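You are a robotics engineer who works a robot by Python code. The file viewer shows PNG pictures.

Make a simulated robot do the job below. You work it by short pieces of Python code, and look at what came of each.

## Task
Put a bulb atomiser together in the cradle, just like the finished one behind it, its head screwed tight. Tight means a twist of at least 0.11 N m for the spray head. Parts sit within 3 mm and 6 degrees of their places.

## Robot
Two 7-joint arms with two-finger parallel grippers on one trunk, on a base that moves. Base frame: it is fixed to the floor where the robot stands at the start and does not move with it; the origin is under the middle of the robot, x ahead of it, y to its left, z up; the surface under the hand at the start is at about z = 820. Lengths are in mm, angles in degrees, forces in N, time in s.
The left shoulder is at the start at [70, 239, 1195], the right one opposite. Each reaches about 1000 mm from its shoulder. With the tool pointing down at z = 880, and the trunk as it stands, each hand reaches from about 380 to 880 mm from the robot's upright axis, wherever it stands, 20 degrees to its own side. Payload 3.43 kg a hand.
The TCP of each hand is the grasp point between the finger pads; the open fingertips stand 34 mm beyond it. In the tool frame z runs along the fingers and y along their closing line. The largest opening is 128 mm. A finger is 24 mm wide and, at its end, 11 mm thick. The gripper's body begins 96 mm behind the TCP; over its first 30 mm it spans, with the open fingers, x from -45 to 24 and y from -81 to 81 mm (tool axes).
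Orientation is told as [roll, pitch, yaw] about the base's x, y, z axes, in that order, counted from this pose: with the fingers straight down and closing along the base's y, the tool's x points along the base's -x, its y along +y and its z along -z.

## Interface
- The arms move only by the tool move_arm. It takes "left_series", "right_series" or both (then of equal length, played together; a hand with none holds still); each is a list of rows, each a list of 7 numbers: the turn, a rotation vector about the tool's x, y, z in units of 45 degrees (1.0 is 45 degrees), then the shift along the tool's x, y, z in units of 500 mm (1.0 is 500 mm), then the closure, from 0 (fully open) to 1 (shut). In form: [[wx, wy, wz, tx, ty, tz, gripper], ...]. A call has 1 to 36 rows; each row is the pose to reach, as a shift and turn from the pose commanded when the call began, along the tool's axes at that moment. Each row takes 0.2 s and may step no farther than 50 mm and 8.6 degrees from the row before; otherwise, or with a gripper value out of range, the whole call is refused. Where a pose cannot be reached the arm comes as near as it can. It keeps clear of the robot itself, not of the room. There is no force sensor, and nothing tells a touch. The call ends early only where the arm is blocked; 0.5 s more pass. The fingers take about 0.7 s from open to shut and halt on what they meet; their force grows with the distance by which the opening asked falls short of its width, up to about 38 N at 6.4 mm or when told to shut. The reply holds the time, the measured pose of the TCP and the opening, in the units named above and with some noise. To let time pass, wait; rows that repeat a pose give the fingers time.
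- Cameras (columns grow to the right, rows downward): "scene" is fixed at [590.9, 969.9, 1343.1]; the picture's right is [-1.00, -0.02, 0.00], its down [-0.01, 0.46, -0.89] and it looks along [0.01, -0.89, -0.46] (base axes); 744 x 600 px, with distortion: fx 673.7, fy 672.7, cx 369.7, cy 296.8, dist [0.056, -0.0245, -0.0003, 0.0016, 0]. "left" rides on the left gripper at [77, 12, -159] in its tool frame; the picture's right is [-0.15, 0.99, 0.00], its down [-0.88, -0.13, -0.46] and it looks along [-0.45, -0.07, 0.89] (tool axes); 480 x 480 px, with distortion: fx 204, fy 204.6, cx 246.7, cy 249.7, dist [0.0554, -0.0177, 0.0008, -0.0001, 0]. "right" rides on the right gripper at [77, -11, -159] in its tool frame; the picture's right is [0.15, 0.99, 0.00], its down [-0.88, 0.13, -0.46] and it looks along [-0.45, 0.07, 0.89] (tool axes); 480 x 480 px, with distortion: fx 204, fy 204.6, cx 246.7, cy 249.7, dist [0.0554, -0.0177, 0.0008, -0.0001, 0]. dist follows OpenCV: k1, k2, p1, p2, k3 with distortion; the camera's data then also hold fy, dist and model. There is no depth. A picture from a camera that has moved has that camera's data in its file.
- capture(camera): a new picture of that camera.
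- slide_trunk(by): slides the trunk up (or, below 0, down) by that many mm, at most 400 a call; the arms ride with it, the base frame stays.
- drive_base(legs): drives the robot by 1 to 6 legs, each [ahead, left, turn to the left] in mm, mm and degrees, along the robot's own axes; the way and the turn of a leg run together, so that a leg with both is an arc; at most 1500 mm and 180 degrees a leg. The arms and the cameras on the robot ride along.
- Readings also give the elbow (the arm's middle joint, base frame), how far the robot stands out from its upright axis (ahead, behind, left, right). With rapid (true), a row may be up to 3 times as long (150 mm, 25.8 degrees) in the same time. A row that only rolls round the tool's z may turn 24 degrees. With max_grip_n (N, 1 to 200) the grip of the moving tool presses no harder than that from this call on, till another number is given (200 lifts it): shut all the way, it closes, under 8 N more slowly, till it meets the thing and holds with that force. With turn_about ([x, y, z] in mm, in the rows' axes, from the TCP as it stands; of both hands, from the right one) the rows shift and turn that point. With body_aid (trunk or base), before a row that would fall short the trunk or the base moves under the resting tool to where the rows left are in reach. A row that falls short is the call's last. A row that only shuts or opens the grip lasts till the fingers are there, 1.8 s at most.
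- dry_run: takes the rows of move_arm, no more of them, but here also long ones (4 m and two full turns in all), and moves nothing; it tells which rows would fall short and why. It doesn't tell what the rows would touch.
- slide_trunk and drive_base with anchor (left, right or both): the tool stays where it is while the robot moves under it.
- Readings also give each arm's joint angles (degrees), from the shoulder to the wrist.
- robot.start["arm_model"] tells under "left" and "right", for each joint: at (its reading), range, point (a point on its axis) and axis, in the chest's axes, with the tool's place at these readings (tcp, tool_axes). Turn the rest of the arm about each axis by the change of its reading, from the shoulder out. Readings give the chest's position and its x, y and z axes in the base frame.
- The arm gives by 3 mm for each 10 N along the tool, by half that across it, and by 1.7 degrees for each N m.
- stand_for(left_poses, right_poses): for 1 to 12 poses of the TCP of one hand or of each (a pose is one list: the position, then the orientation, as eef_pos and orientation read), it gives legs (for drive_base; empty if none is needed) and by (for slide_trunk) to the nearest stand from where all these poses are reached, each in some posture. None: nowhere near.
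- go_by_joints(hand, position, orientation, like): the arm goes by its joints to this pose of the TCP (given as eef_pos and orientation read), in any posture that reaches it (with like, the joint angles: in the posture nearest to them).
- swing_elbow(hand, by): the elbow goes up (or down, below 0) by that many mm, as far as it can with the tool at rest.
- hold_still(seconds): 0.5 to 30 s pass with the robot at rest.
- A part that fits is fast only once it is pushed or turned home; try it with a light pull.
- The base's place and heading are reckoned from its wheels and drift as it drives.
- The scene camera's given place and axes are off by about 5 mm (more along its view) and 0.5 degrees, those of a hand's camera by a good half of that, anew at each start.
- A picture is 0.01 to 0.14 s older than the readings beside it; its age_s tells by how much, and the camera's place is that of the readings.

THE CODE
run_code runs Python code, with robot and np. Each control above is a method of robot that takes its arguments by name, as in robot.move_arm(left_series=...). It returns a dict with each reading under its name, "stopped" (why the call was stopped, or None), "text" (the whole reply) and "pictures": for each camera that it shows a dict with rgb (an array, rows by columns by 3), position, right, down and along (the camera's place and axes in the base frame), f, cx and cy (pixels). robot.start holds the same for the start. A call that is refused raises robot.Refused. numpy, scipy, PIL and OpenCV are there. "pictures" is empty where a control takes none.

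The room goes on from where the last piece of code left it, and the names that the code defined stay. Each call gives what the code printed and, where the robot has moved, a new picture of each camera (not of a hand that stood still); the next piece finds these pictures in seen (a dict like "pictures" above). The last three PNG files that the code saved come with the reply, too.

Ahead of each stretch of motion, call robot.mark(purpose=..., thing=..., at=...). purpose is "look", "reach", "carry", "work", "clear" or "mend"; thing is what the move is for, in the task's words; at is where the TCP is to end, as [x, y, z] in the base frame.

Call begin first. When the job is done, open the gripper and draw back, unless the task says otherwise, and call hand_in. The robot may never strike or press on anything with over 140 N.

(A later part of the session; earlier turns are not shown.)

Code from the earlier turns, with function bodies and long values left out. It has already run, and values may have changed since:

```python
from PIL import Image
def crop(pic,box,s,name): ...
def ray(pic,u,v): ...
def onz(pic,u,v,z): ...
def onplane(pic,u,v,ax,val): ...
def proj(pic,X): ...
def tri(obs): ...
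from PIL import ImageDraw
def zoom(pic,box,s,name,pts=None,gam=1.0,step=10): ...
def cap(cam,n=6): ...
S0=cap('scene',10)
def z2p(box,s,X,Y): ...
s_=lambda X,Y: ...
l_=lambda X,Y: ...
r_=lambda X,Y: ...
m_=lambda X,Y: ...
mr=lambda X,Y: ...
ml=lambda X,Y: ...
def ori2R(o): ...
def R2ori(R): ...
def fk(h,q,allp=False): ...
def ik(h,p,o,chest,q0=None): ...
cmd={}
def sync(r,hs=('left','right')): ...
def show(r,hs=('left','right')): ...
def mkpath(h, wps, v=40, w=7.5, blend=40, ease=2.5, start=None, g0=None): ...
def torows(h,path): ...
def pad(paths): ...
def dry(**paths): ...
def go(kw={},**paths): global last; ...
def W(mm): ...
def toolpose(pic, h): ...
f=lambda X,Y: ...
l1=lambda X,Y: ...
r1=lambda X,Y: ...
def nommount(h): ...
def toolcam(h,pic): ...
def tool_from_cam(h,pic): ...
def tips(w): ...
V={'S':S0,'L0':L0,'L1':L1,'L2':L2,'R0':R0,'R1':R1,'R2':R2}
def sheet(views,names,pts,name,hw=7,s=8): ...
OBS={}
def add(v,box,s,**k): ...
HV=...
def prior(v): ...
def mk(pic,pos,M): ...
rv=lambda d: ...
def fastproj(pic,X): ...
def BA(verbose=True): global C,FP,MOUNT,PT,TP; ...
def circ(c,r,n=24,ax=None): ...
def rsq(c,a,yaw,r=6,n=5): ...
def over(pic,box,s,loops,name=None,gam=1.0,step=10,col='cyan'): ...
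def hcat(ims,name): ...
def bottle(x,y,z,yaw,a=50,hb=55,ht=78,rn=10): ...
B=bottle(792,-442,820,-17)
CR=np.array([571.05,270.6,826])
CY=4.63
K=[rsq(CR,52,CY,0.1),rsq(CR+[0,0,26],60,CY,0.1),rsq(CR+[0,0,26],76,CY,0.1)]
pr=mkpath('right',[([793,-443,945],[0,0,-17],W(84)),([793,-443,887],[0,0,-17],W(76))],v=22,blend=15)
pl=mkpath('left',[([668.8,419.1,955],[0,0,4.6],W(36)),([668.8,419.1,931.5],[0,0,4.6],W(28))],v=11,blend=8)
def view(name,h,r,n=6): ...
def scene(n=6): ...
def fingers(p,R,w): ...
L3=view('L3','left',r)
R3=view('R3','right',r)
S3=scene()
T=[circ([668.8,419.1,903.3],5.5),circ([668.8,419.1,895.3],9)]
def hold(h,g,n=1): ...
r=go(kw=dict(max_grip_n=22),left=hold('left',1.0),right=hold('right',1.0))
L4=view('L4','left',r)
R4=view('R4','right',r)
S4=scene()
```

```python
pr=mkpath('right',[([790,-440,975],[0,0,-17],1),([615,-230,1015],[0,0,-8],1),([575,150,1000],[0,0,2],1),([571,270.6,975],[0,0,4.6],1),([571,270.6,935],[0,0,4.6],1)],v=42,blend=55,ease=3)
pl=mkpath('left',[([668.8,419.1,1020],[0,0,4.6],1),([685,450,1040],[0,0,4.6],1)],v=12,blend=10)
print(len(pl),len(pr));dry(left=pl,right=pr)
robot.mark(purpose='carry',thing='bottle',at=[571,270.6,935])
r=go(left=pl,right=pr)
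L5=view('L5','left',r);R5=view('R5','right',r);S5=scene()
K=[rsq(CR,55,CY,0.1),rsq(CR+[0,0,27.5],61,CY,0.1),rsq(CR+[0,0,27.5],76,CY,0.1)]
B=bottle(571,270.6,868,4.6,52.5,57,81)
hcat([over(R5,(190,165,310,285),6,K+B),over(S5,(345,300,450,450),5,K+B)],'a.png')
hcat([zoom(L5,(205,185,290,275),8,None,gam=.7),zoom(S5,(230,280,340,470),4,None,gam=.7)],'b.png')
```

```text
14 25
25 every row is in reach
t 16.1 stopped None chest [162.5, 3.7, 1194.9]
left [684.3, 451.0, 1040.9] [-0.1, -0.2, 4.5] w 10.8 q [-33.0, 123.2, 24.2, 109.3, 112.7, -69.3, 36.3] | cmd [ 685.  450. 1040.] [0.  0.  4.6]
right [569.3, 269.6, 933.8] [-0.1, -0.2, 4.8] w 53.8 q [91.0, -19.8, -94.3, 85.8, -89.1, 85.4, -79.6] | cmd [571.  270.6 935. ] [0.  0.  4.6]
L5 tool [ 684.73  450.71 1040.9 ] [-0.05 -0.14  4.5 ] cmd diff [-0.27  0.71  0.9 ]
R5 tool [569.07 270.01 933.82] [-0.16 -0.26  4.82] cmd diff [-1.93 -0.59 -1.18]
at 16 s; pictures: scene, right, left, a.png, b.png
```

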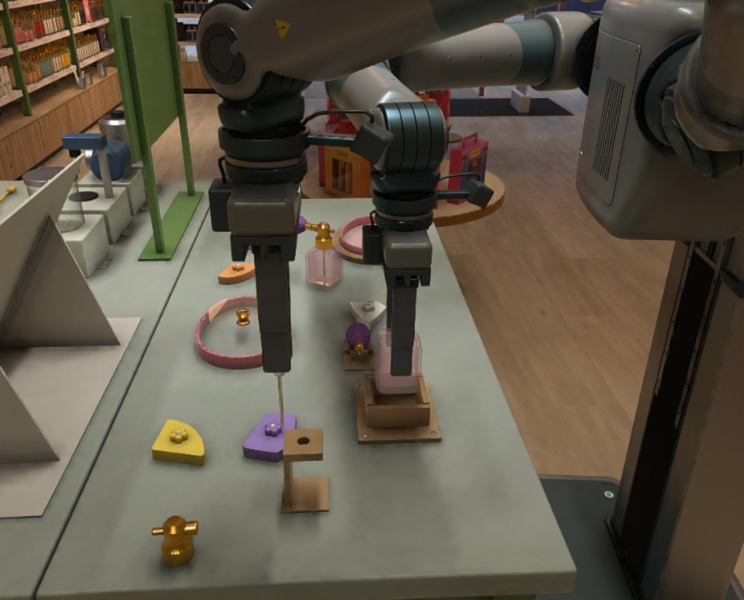

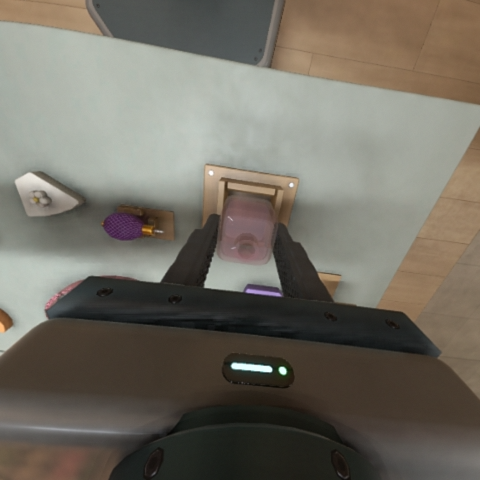

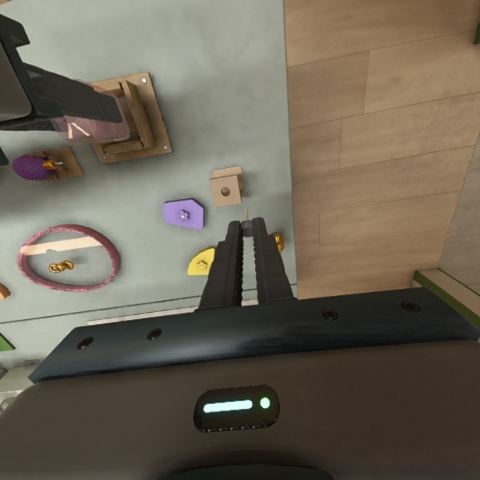

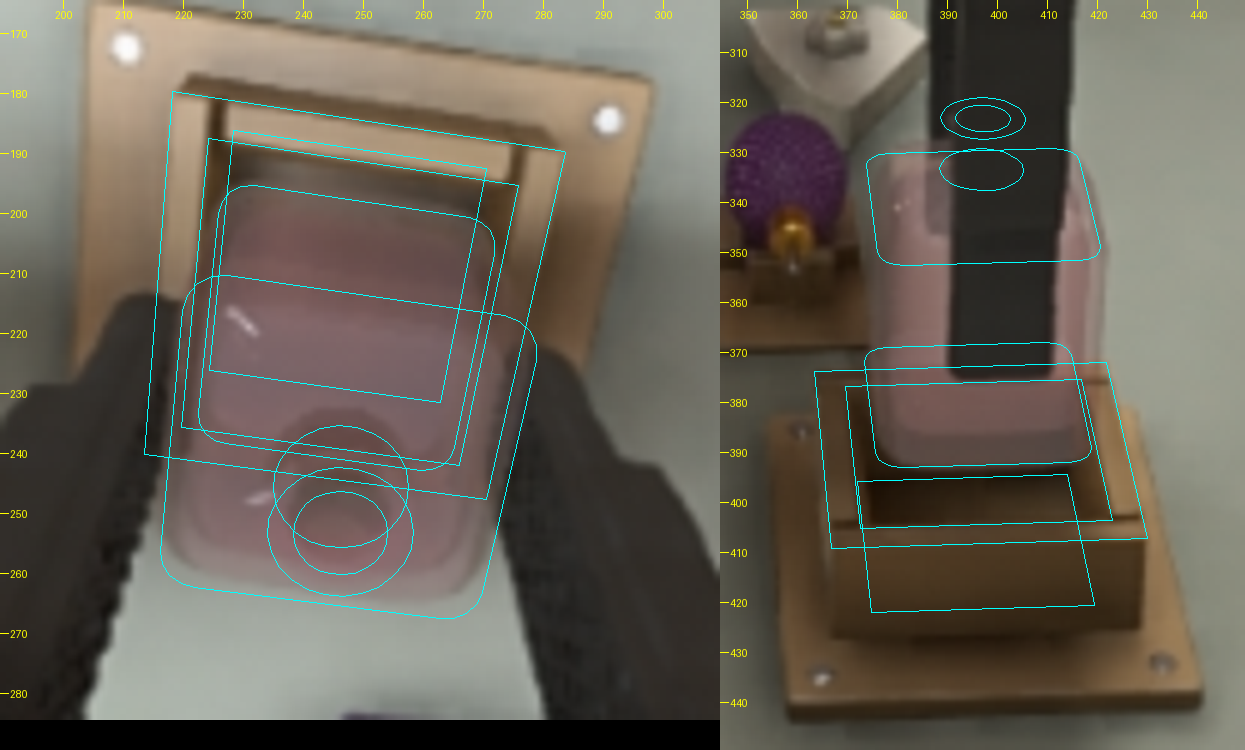

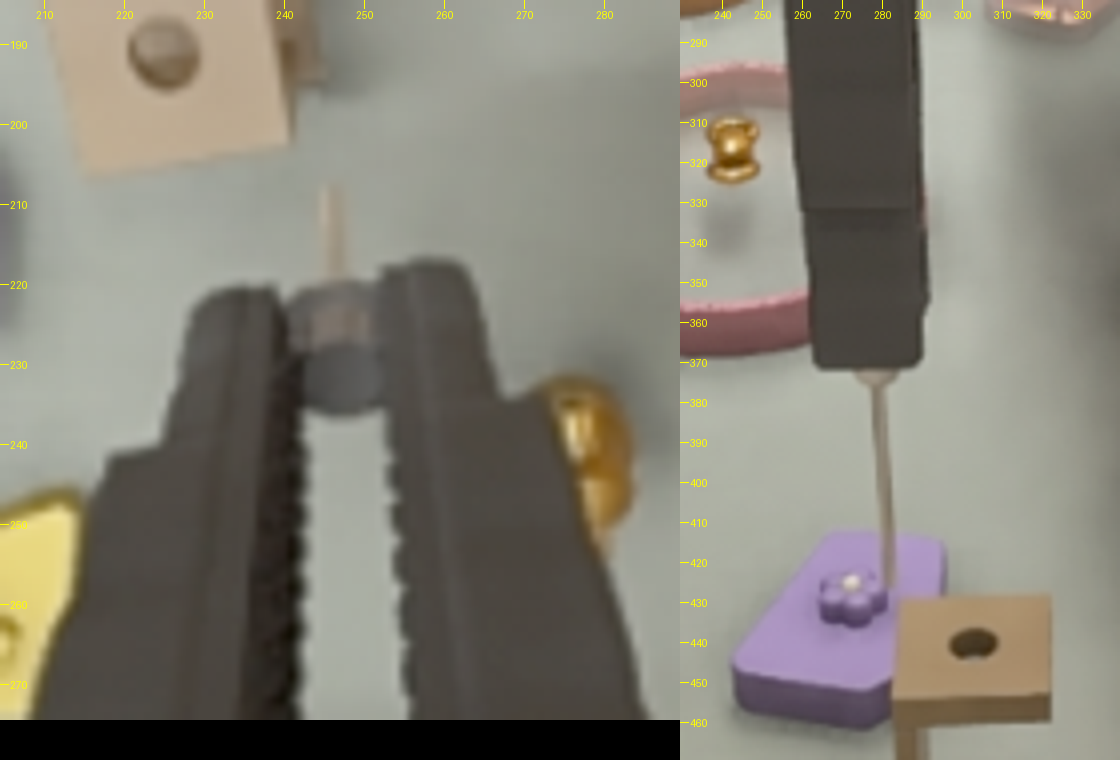

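```python
def blob(v,n,u0=None,rad=3.5,bright=True):
    # centre of a bright bead or screw near its predicted place
    u=fastproj(C[v],PT[n])[0] if u0 is None else np.array(u0,float)
    g=V[v]['rgb'].astype(float).min(2)
    for it in range(4):
        x0,y0=int(round(u[0])),int(round(u[1]));R_=int(rad)+2
        yy,xx=np.mgrid[y0-R_:y0+R_+1,x0-R_:x0+R_+1];p=g[y0-R_:y0+R_+1,x0-R_:x0+R_+1]
        m=np.hypot(xx-u[0],yy-u[1])<=rad
        lo=np.median(p[~m]);w=np.clip(p-(lo+0.4*(p[m].max()-lo)),0,None)*m
        u=np.array([(w*xx).sum(),(w*yy).sum()])/w.sum()
    OBS[v,n]=u;return u
for v,ns in (('R5',['smm','smp']),('L5',['smp','spp','pu']),('L3',['smp','spp','pu']),('R3',['pk'])):
    for n in ns: print(v,n,blob(v,n,rad=4),fastproj(C[v],PT[n])[0])
add('R5',(190,165),6,cmp=(655,78))
add('L3',(205,195),8,tmm=(159,128),tmp=(486,87))
add('L5',(205,185),8,tpm=(82,176),tpp=(293,143))
for v in('L4','R4'): del V[v],HV[v]
BA(False)
for v in ('L3','R3','L5','R5'): print(v,TP[v][0],R2ori(TP[v][1]))
print(np.mean([PT[n] for n in('smm','smp','spm','spp')],0))
zoom(R5,(90,190,190,260),12,'a.png',step=5)
```

```text
R5 smm [210.63 172.46] [210.62 171.84]
R5 smp [290.95 184.49] [291.01 184.43]
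L5 smp [143.7   79.88] [143.07  79.42]
L5 spp [165.17 146.92] [164.16 146.7 ]
L5 pu [182.2 216.3] [181.59 215.88]
L3 smp [130.58  68.82] [130.02  69.42]
L3 spp [161.61 162.52] [161.08 163.17]
L3 pu [184.93 251.99] [184.28 252.35]
R3 pk [408.08 254.72] [407.87 254.78]
rms 0.5075014831031889 L [-1.14 -0.21  5.58 -0.24  0.08  0.11] R [ 0.33  2.64 -3.21 -0.12 -0.12  0.3 ] S [ 0.6   1.4   2.14  0.48 -0.12 -0.34] odo [-1.53 -0.1  -0.04] fing [ 1.63 -0.5   0.07]
L3 [669.28 419.58 931.8 ] [0.02 0.06 4.42]
R3 [ 792.35 -443.32  886.45] [  0.13  -0.05 -17.22]
L5 [ 684.56  450.44 1041.02] [-0.08 -0.11  4.48]
R5 [568.92 270.15 933.89] [-0.14 -0.26  4.78]
[570.98 270.74 825.75]
at 16 s; pictures: a.png
```

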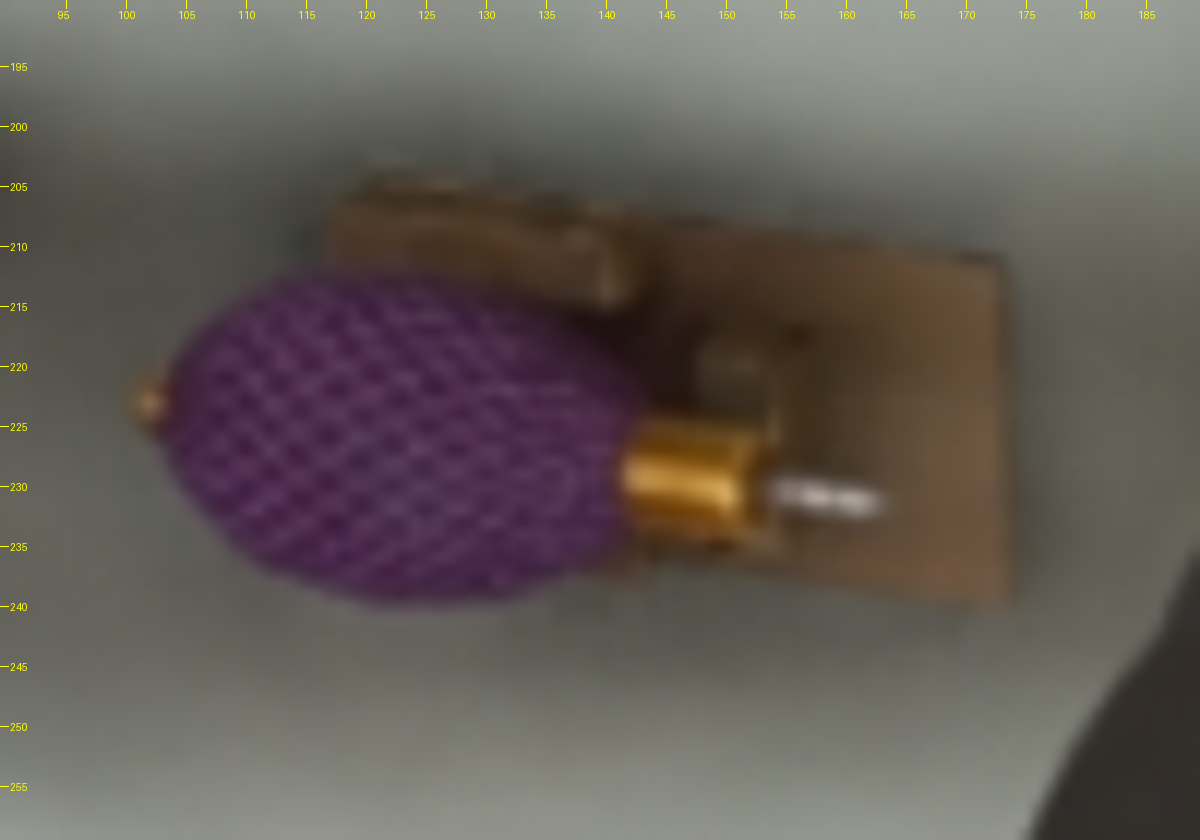

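```python
pr=mkpath('right',[([572.4,271.2,922],[0.1,0.2,4.5],1),([572.4,271.2,893],[0.1,0.2,4.5],1)],v=9,blend=5)
robot.mark(purpose='carry',thing='bottle',at=[571,270.7,893])
r=go(right=pr)
R6=view('R6','right',r);S6=scene()
B=bottle(571,270.7,826,4.6,52.5,57,81)
hcat([over(R6,(190,165,310,285),6,K+B),over(S6,(345,300,450,450),5,K+B)],'a.png')
hcat([zoom(R6,(190,165,310,285),6,None),zoom(S6,(345,300,450,450),5,None)],'b.png')
```

```text
t 18.0 stopped None chest [162.1, 3.2, 1195.1]
right [569.9, 269.7, 895.7] [0.1, -0.1, 4.8] w 53.8 q [87.7, -20.0, -97.6, 84.6, -91.8, 82.8, -80.2] | cmd [572.4 271.2 893. ] [0.1 0.2 4.5]
R6 tool [570.43 270.64 894.32] [ 0.06 -0.23  4.73] cmd diff [-1.97 -0.56  1.32]
at 18 s; pictures: scene, right, a.png, b.png
```

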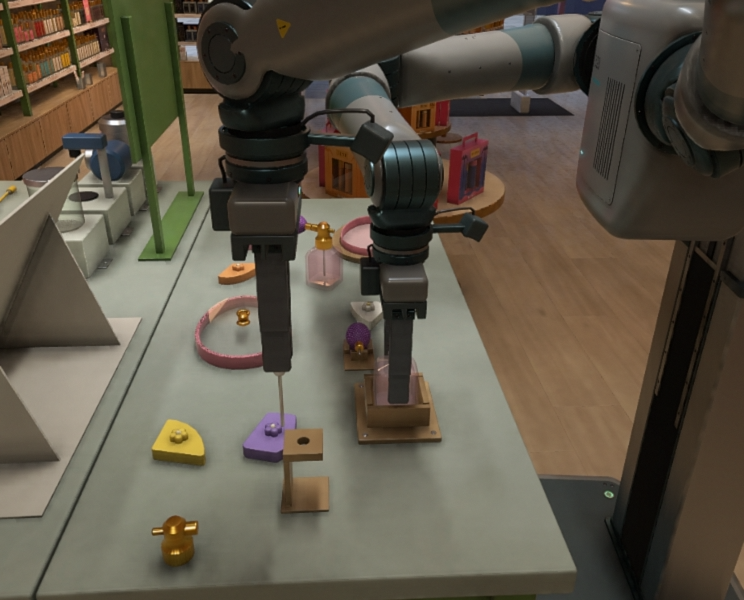

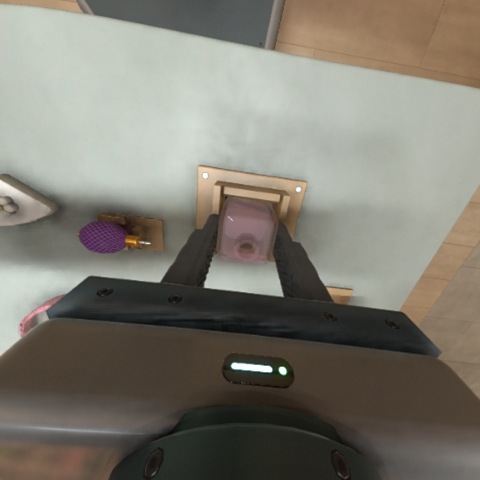

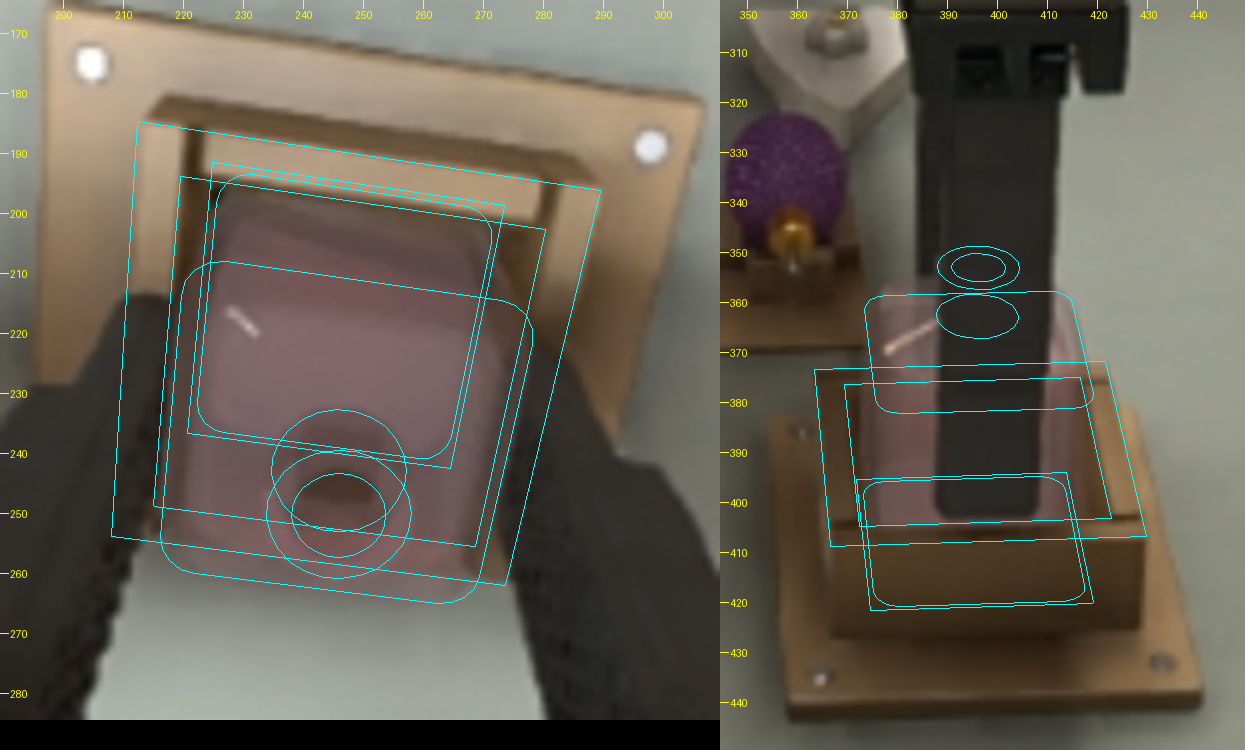

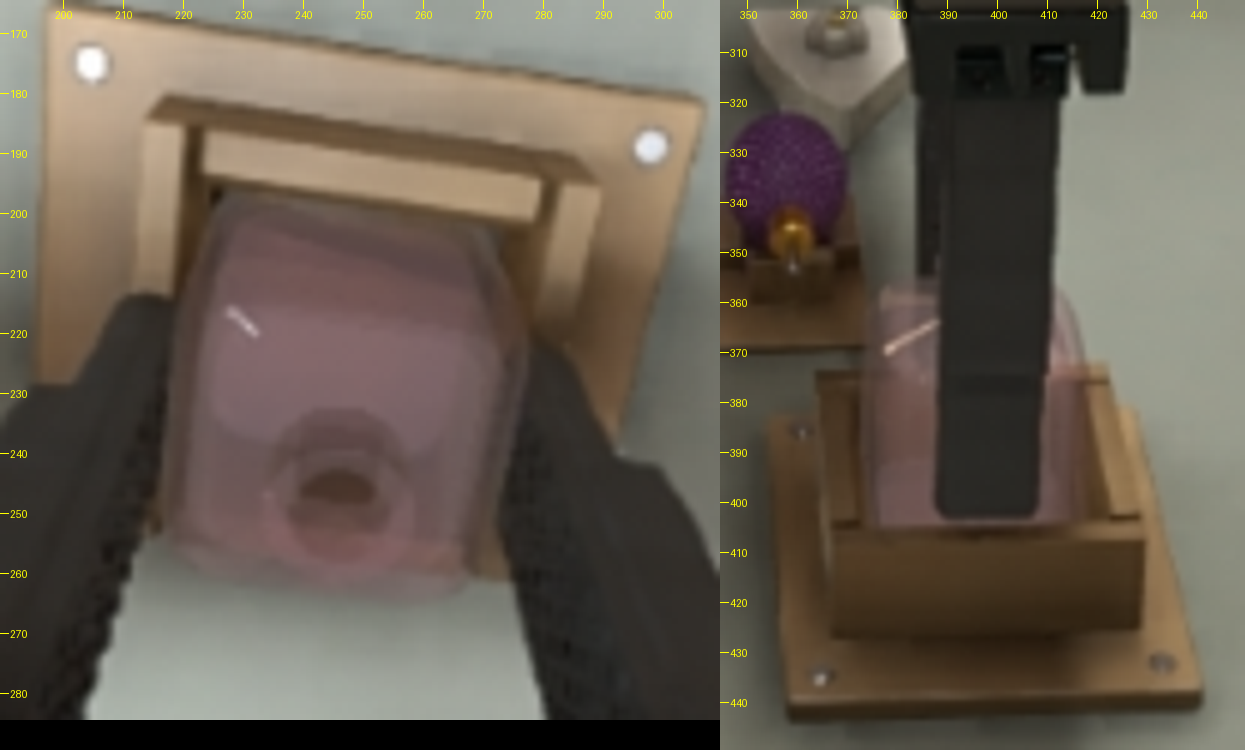

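```python
for n in('smm','smp'): blob('R6',n,rad=4.5)
X,e=tri([(C['L5'],245.8,208),(C['S'],281.5,426)]);p,R=TP['L5'];print('tube tip',X,e,R.T@(X-p))
robot.mark(purpose='clear',thing='bottle',at=[600,30,1030])
r=go(right=hold('right',W(78)))
pr=mkpath('right',[([572,271,985],[0,0,4.5],W(80)),([600,30,1030],[0,0,4.6],W(80))],v=40,blend=40)
pl=hold('left',1.0,6)+mkpath('left',[([600,320,1042],[0,0,4.6],1),([571,270.3,1040],[0,0,4.6],1),([571,270.3,1022],[0,0,4.6],1)],v=28,blend=25)
dry(left=pl,right=pr)
robot.mark(purpose='carry',thing='dip tube',at=[571,270.3,1022])
r=go(left=pl,right=pr)
L7=view('L7','left',r);R7=view('R7','right',r);S7=scene()
hcat([over(L7,(200,160,290,250),8,B),over(S7,(355,290,440,420),6,B)],'a.png')
hcat([zoom(L7,(200,160,290,250),8,None),zoom(S7,(355,290,440,420),6,None)],'b.png')
```

```text
tube tip [684.1  449.05 933.44] [0.4, 0.4] [  0.77  -1.21 107.58]
t 18.6 stopped None chest [162.5, 3.8, 1194.8]
right [571.0, 271.2, 891.4] [-0.1, 0.1, 4.8] w 77.9 q [87.4, -20.0, -97.9, 84.4, -91.9, 82.7, -80.3] | cmd [572.4 271.2 893. ] [0.1 0.2 4.5]
17 every row is in reach
t 22.7 stopped None chest [163.6, 1.9, 1193.9]
left [569.4, 272.3, 1022.0] [-0.1, -0.2, 4.5] w 10.8 q [-35.5, 134.9, 33.2, 138.6, 107.1, -56.9, 74.6] | cmd [ 571.   270.3 1022. ] [0.  0.  4.6]
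right [598.7, 29.1, 1030.1] [-0.1, 0.0, 4.8] w 79.8 q [98.2, 13.0, -86.5, 117.4, -80.7, 91.0, -80.4] | cmd [ 600.   30. 1030.] [0.  0.  4.6]
L7 tool [ 570.53  272.39 1021.24] [-0.05 -0.07  4.53] cmd diff [-0.47  2.09 -0.76]
R7 tool [ 599.01   28.68 1030.49] [-0.02 -0.12  4.8 ] cmd diff [-0.99 -1.32  0.49]
at 23 s; pictures: scene, right, left, a.png, b.png
```

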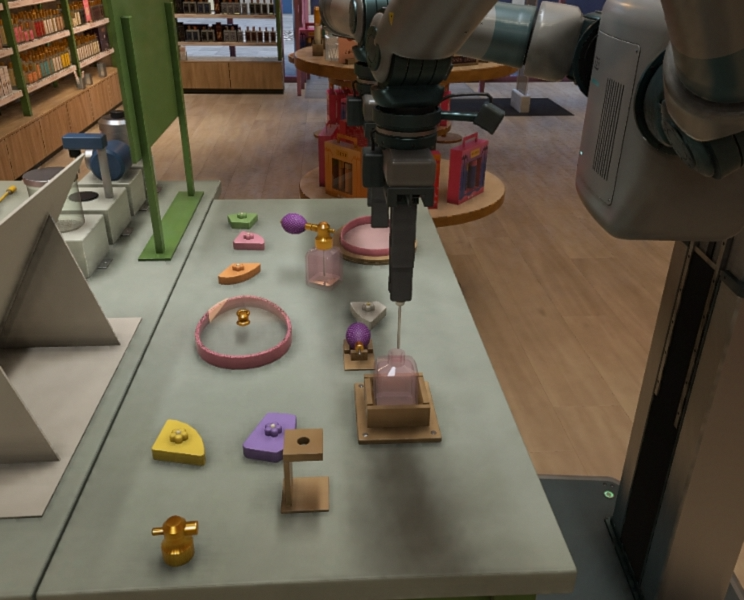

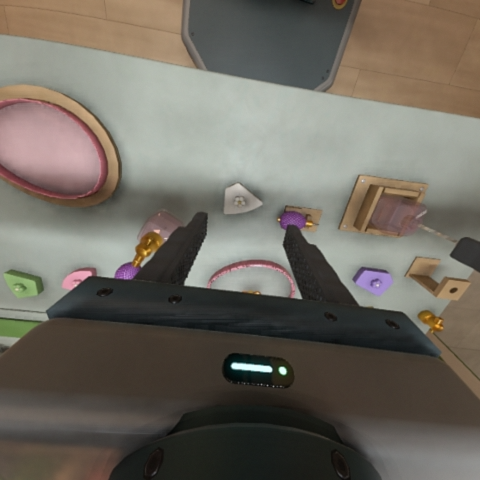

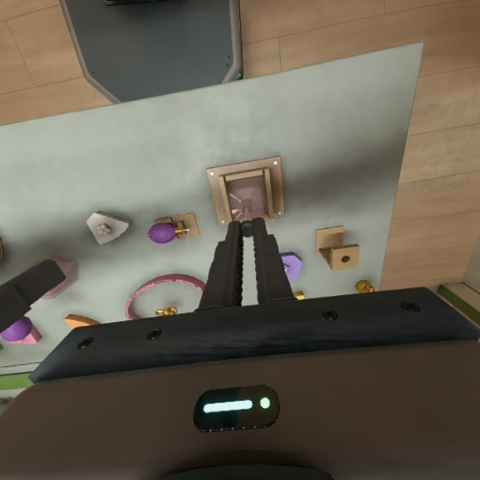

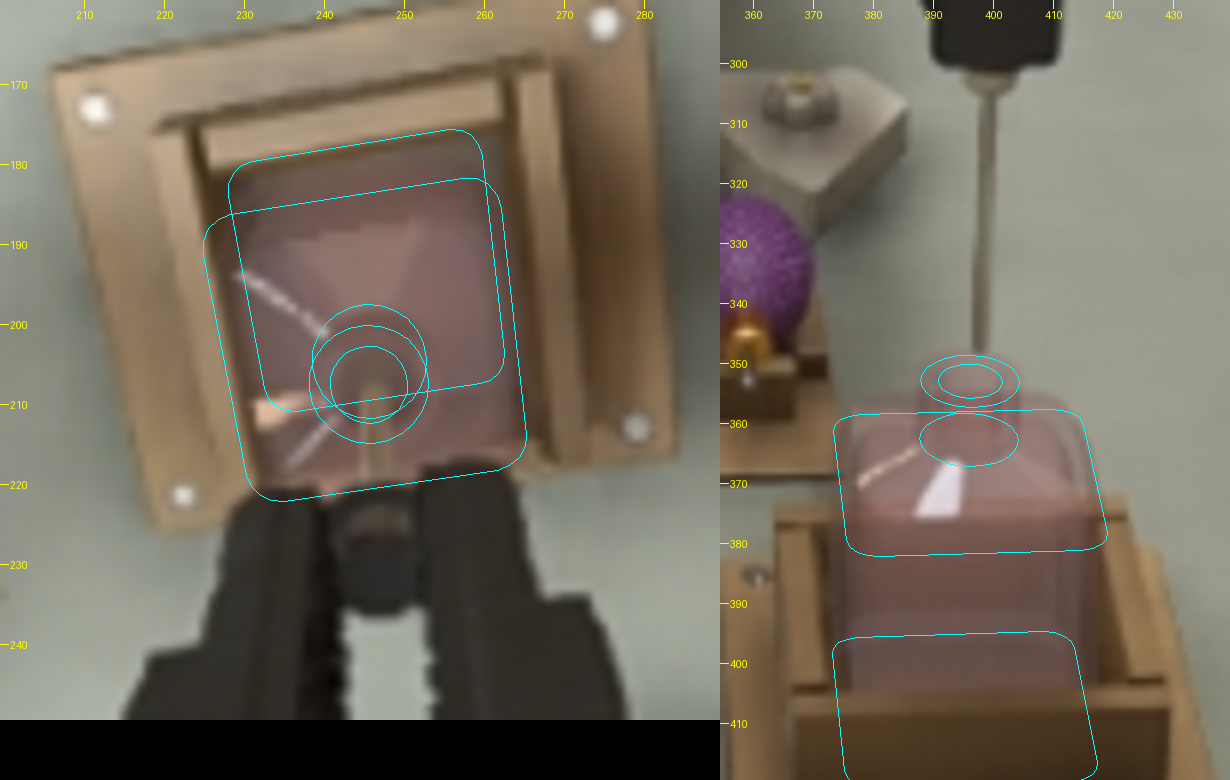

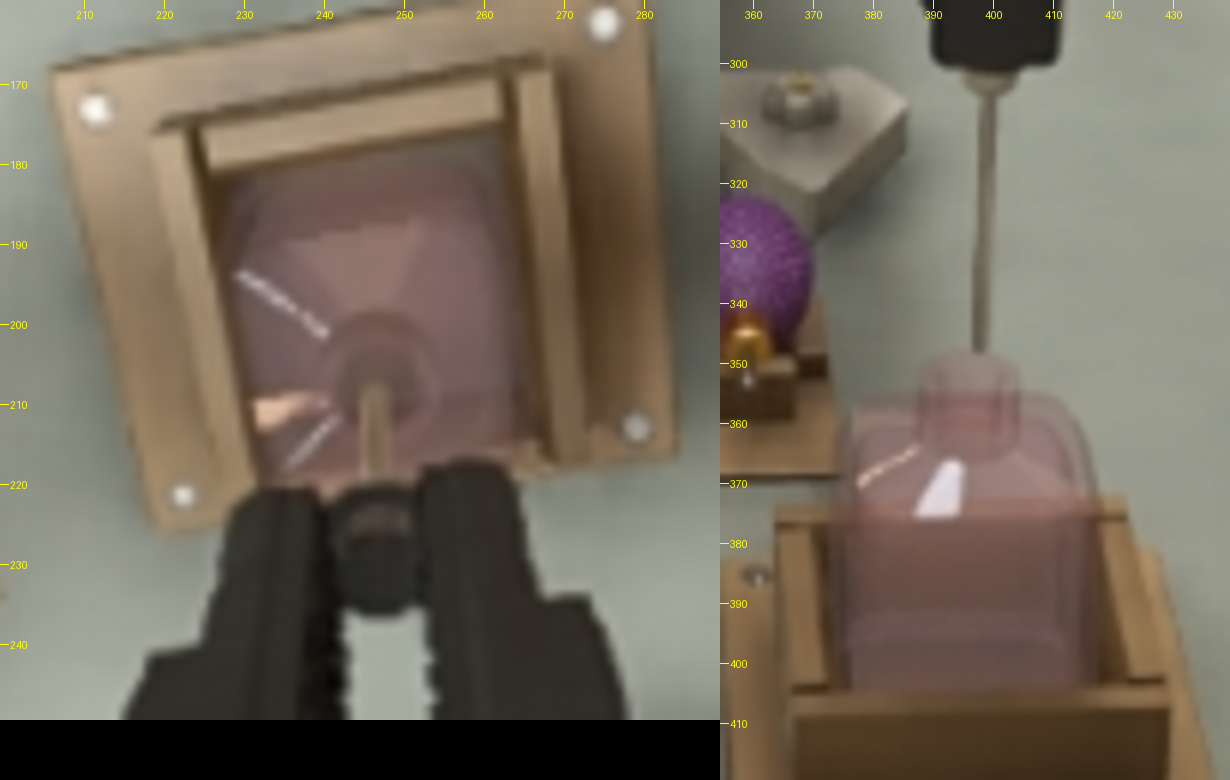

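```python
for n in('smm','smp','spm','spp'): blob('L7',n,rad=3.2)
for n in('smm','spm','pu'): print(n,blob('R7',n,rad=3),fastproj(C['R7'],PT[n])[0])
BA(False)
for v in ('R6','L7','R7'): print(v,TP[v][0],R2ori(TP[v][1]))
S7.update({k:C['S'][k] for k in('position','right','down','along')})
zoom(R7,(385,190,480,270),12,'a.png',step=5,gam=0.8)
zoom(S7,(380,335,412,372),24,'b.png',step=5,gam=1.3)
zoom(L7,(230,192,262,240),20,'c.png',step=5,gam=0.8)
```

```text
smm [362.28 180.41] [362.65 179.89]
spm [344.33 225.63] [344.78 225.4 ]
pu [377.22 284.8 ] [377.32 284.25]
rms 0.5108391543217823 L [-1.04 -0.17  5.73 -0.21  0.04  0.11] R [ 0.12  2.82 -3.04 -0.06 -0.06  0.3 ] S [ 0.83  1.06  2.45  0.46 -0.13 -0.33] odo [-1.25  0.14 -0.04] fing [ 1.58 -0.5   0.12]
R6 [570.68 270.45 894.34] [ 0.05 -0.24  4.73]
L7 [ 570.43  271.42 1021.22] [-0.11 -0.06  4.51]
R7 [ 598.72   28.9  1030.49] [-0.01 -0.09  4.83]
at 23 s; pictures: a.png, b.png, c.png
```

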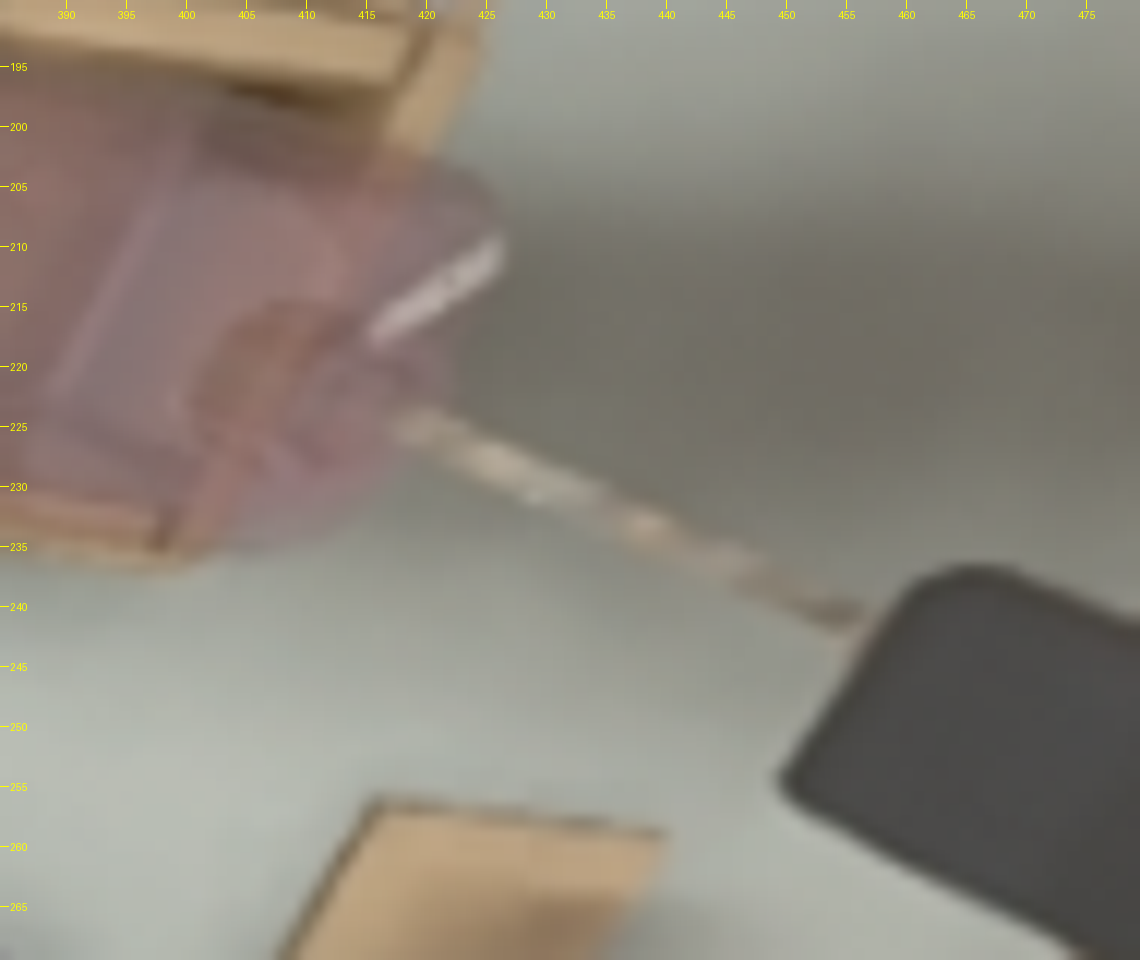

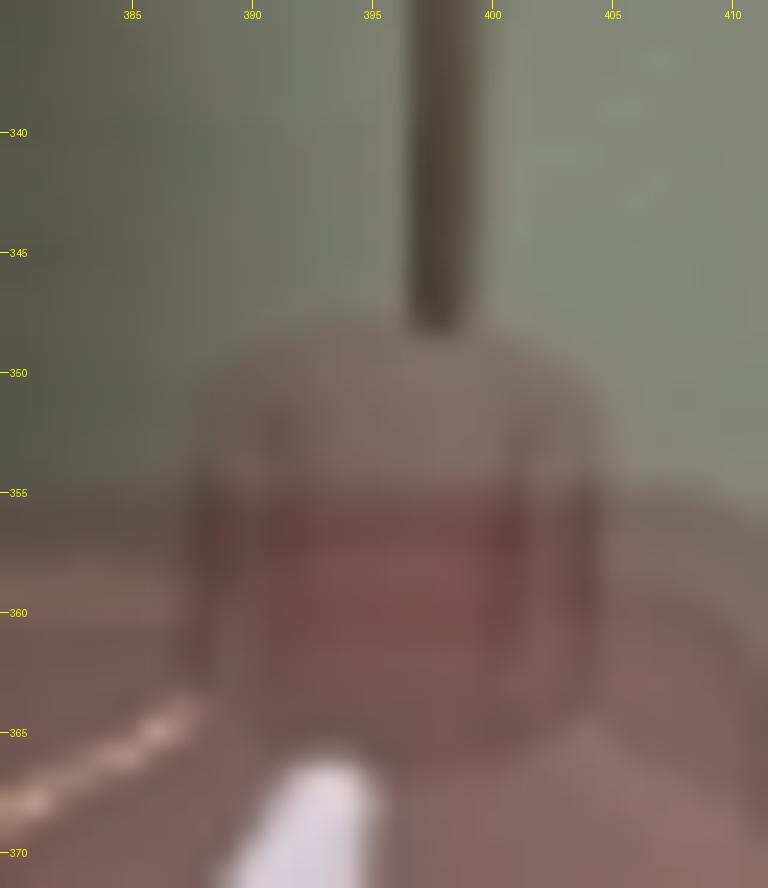

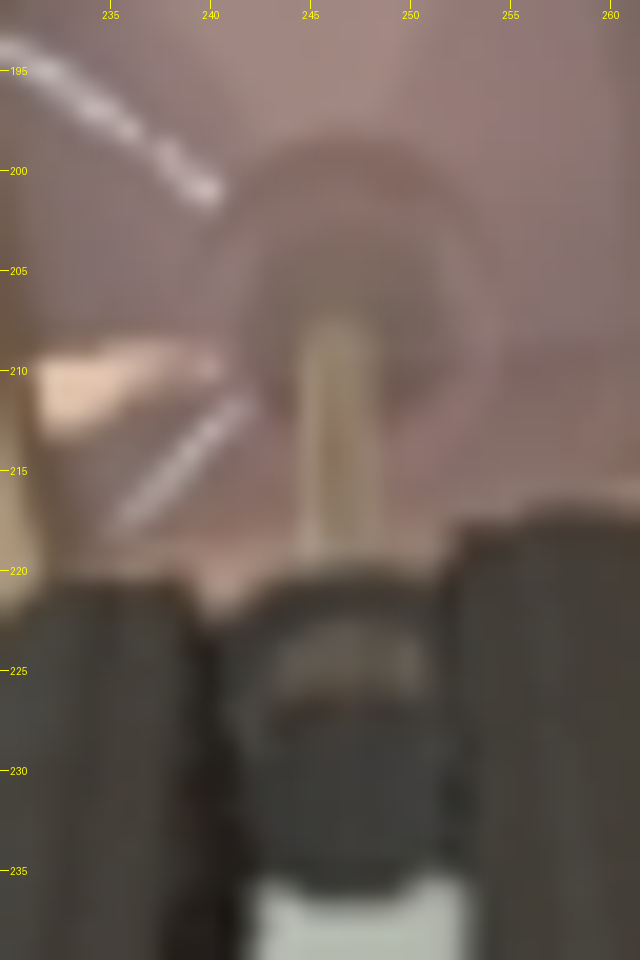

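```python
NK,e=tri([(C['S'],396.0,352.4),(C['L7'],246.9,208.2),(C['R7'],413.3,224.3),(C['R6'],246,249.8)]);print('neck',NK,e)
X,e=tri([(C['S'],397.8,347.7),(C['L7'],246.3,209),(C['R7'],419,224.5)]);print('tip',X,e)
p,R=TP['L7'];print(R.T@(X-p))
print('plug bottom',onplane(C['S'],399.4,303,1,p[1]),'cap top',onz(C['L7'],247.1,231.5,p[2]-28.5))
```

```text
neck [571.4  270.63 907.37] [0.4, 0.6, 0.7, 0.9]
tip [569.62 270.91 915.17] [0.6, 0.8, 0.3]
[  0.97  -0.24 106.06]
plug bottom [568.76 271.42 976.07] cap top [569.74 271.47 992.72]
at 23 s; pictures: none, as the robot has not moved
```

```python
pl=mkpath('left',[([573,269.7,1008],[0,0,4.6],1),([573,269.7,960],[0,0,4.6],1)],v=14,blend=5,ease=1.5)
pl=pl[:-1]+mkpath('left',[([573,269.7,945],[0,0,4.6],1)],v=6,start=pl[-2][:2],ease=1)
print([p[0][2].round() for p in pl])
robot.mark(purpose='carry',thing='dip tube',at=[571.4,270.6,946])
r=go(left=pl)
L8=view('L8','left',r);R8=cap('right');S8=scene()
for n in('smm','smp','spm','spp'): print(blob('L8',n,rad=4),fastproj(C['L8'],PT[n])[0])
N=[circ(NK,10),circ(NK+[0,0,2],9),circ(NK+[0,0,10],5.5)]
hcat([over(L8,(205,185,290,270),8,N,gam=.7),over(S8,(360,320,435,410),8,N)],'a.png')
q=dict(C['R7']);q['rgb']=R8['rgb'];over(q,(360,180,480,270),9,N,'b.png')
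```

```text
[np.float64(1017.0), np.float64(1005.0), np.float64(991.0), np.float64(977.0), np.float64(965.0), np.float64(962.0), np.float64(957.0), np.float64(952.0), np.float64(947.0), np.float64(945.0)]
t 24.9 stopped None chest [163.3, 1.6, 1195.2]
left [571.4, 269.8, 949.9] [0.0, -0.3, 4.5] w 10.8 q [-46.0, 137.3, 29.8, 139.3, 92.2, -50.2, 83.8] | cmd [573.  269.7 945. ] [0.  0.  4.6]
L8 tool [572.11 270.16 949.14] [-0.06 -0.15  4.46] cmd diff [-0.89  0.46  4.14]
[202.72 179.5 ] [203.48 178.98]
[282.56 166.12] [282.83 165.65]
[217.22 237.6 ] [217.54 236.85]
[286.76 227.27] [286.83 227.01]
at 25 s; pictures: scene, left, a.png, b.png
```

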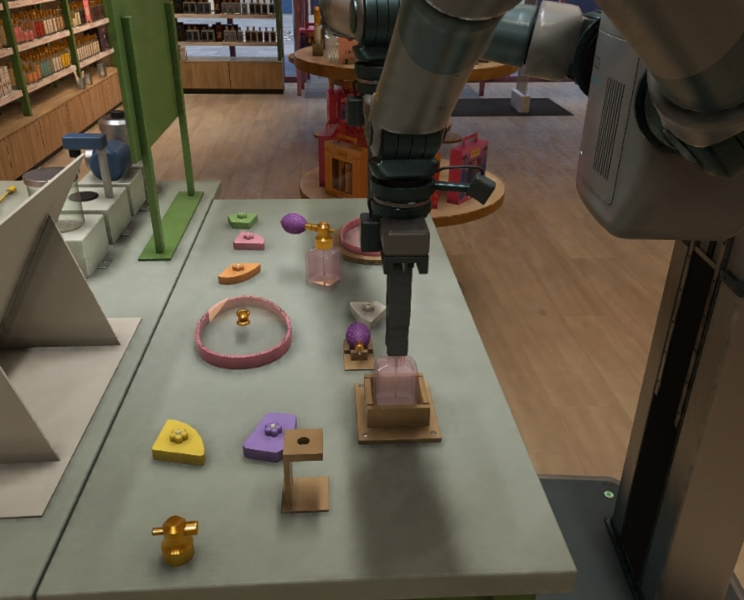

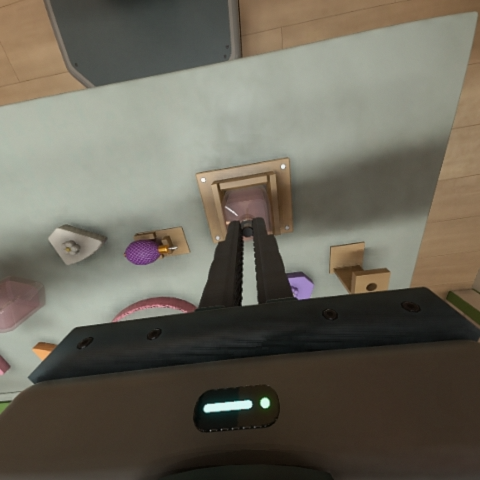

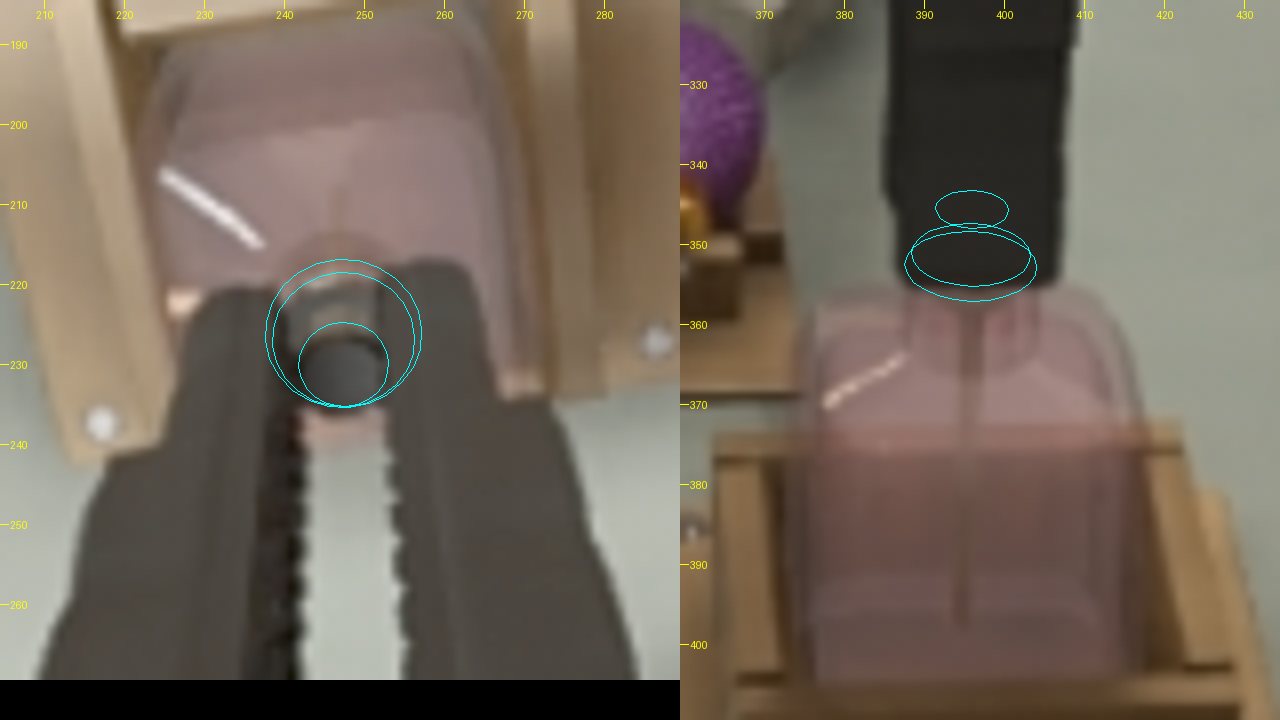

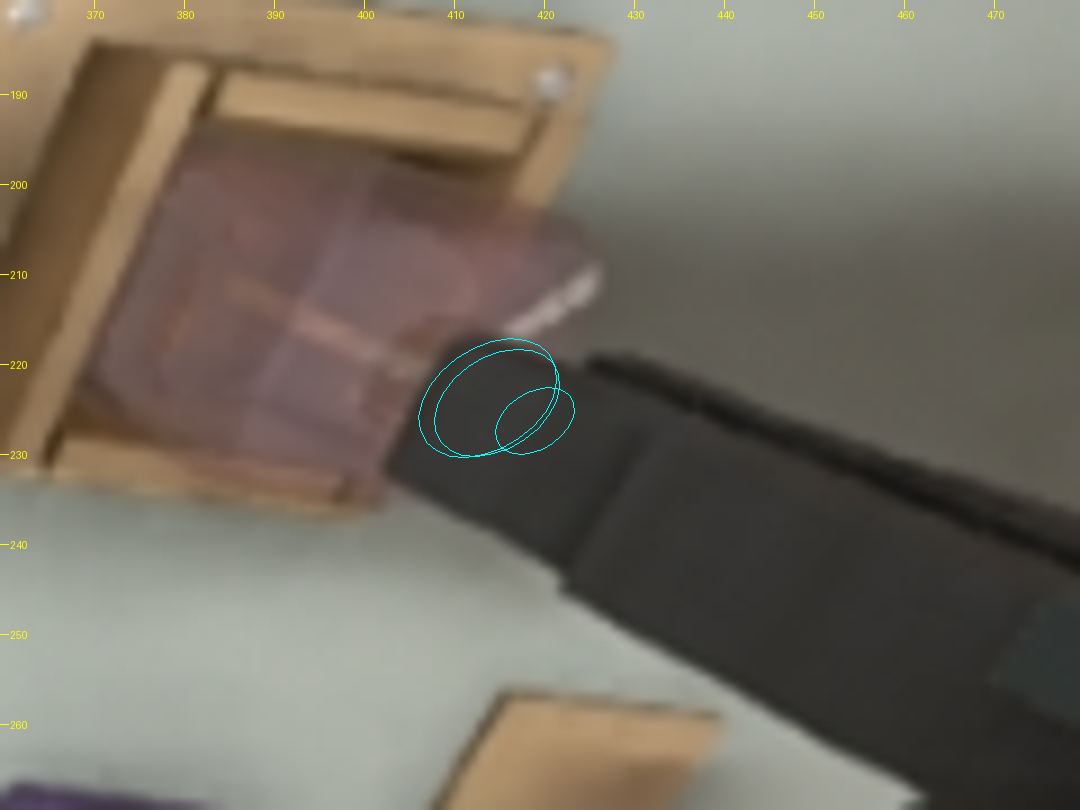

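```python
BA(False);print(TP['L8'][0],R2ori(TP['L8'][1]))
Sc=C['S']
print('tip now',onplane(Sc,394.7,397.5,1,270.4),'tip before',onplane(Sc,397.8,348.3,1,270.9))
print('finger now',onplane(Sc,397,355.7,1,270.3+15),'before',onplane(Sc,400,300.7,1,271.4+15))
# finished model
MO=tri([(Sc,323.2,222.5),(C['R1'],255.4,220.8)]);print('model top',MO)
y=MO[0][1]
print('model tube tip',onplane(Sc,323.7,275.6,1,y),'collar bottom near',onplane(Sc,323.2,249.3,1,y+14),'nozzle',onplane(Sc,333.5,230.3,1,y+7))
zoom(S8,(378,340,415,405),16,'a.png',step=5,gam=1.0)
zoom(S0,(295,215,350,295),13,'b.png',step=5,gam=1.0)
```

```text
rms 0.511922915930318 L [-0.99 -0.19  5.7  -0.21  0.03  0.11] R [ 0.13  2.82 -3.22 -0.07 -0.07  0.3 ] S [ 0.87  1.07  2.58  0.47 -0.14 -0.33] odo [-1.17  0.11 -0.04] fing [ 1.64 -0.5   0.13]
[571.79 270.48 948.87] [-0.03 -0.13  4.44]
tip now [571.48 270.4  841.26] tip before [569.21 270.9  914.02]
finger now [570.36 285.3  912.51] before [568.61 286.4  987.02]
model top (array([ 690.66, -104.71,  931.78]), [0.6, 0.6])
model tube tip [ 691.99 -104.71  831.9 ] collar bottom near [690.15 -90.71 888.25] nozzle [672.36 -97.71 920.42]
at 25 s; pictures: a.png, b.png
```

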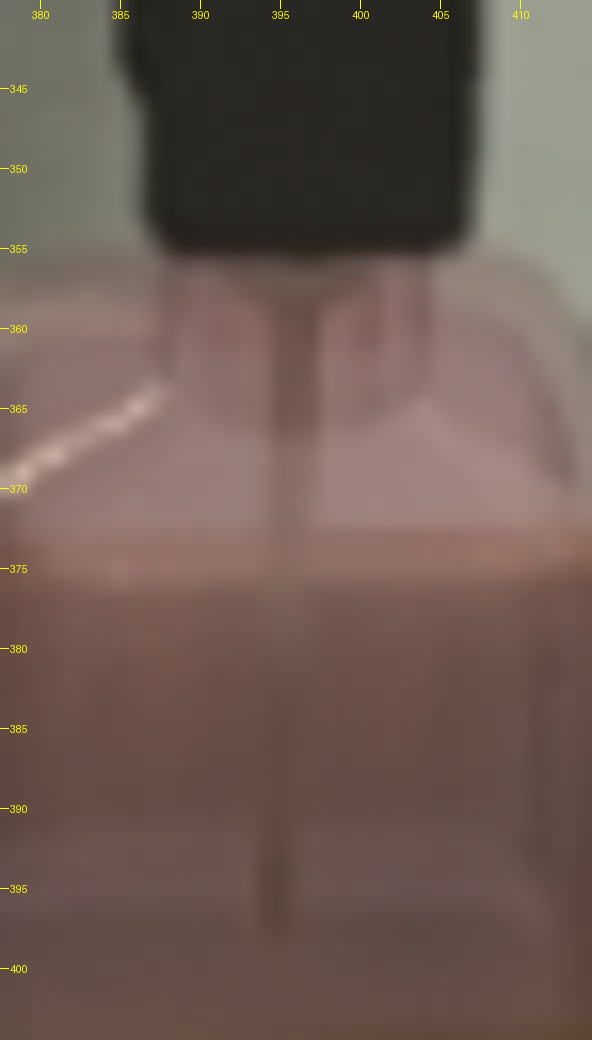

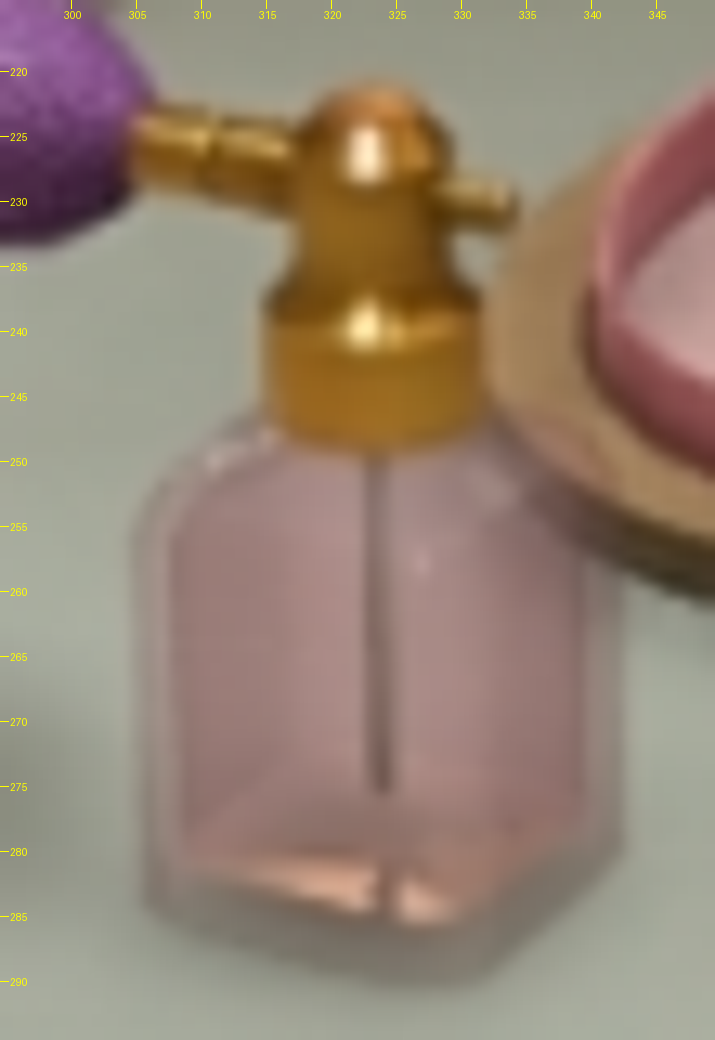

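```python
robot.mark(purpose='work',thing='dip tube',at=[571.4,270.6,945])
r=go(left=mkpath('left',[([572.7,269.8,940.5],[0,0,4.6],1)],v=2,ease=1))
L9=view('L9','left',r);S9=scene()
for n in('smm','smp','spm','spp'): blob('L9',n,rad=4)
BA(False);print(TP['L9'][0],R2ori(TP['L9'][1]))
hcat([zoom(S8,(378,340,415,405),14,None,step=5),zoom(S9,(378,340,415,405),14,None,step=5)],'a.png')
hcat([zoom(L8,(225,200,275,250),12,None,step=5,gam=.6),zoom(L9,(225,200,275,250),12,None,step=5,gam=.6)],'b.png')
```

```text
t 26.0 stopped None chest [160.8, 0.2, 1194.6]
left [571.9, 270.4, 946.3] [0.0, -0.3, 4.5] w 10.9 q [-46.3, 137.4, 29.7, 139.2, 91.7, -49.9, 83.9] | cmd [572.7 269.8 940.5] [0.  0.  4.6]
L9 tool [572.08 269.96 946.21] [ 0.12 -0.14  4.36] cmd diff [-0.62  0.16  5.71]
rms 0.5041265058448544 L [-0.97 -0.2   5.7  -0.21  0.03  0.11] R [ 0.17  2.85 -3.29 -0.07 -0.08  0.3 ] S [ 0.82  1.19  2.53  0.48 -0.13 -0.33] odo [-1.19  0.1  -0.04] fing [ 1.66 -0.49  0.13]
[572.13 270.09 946.19] [ 0.13 -0.15  4.37]
at 26 s; pictures: scene, a.png, b.png
```

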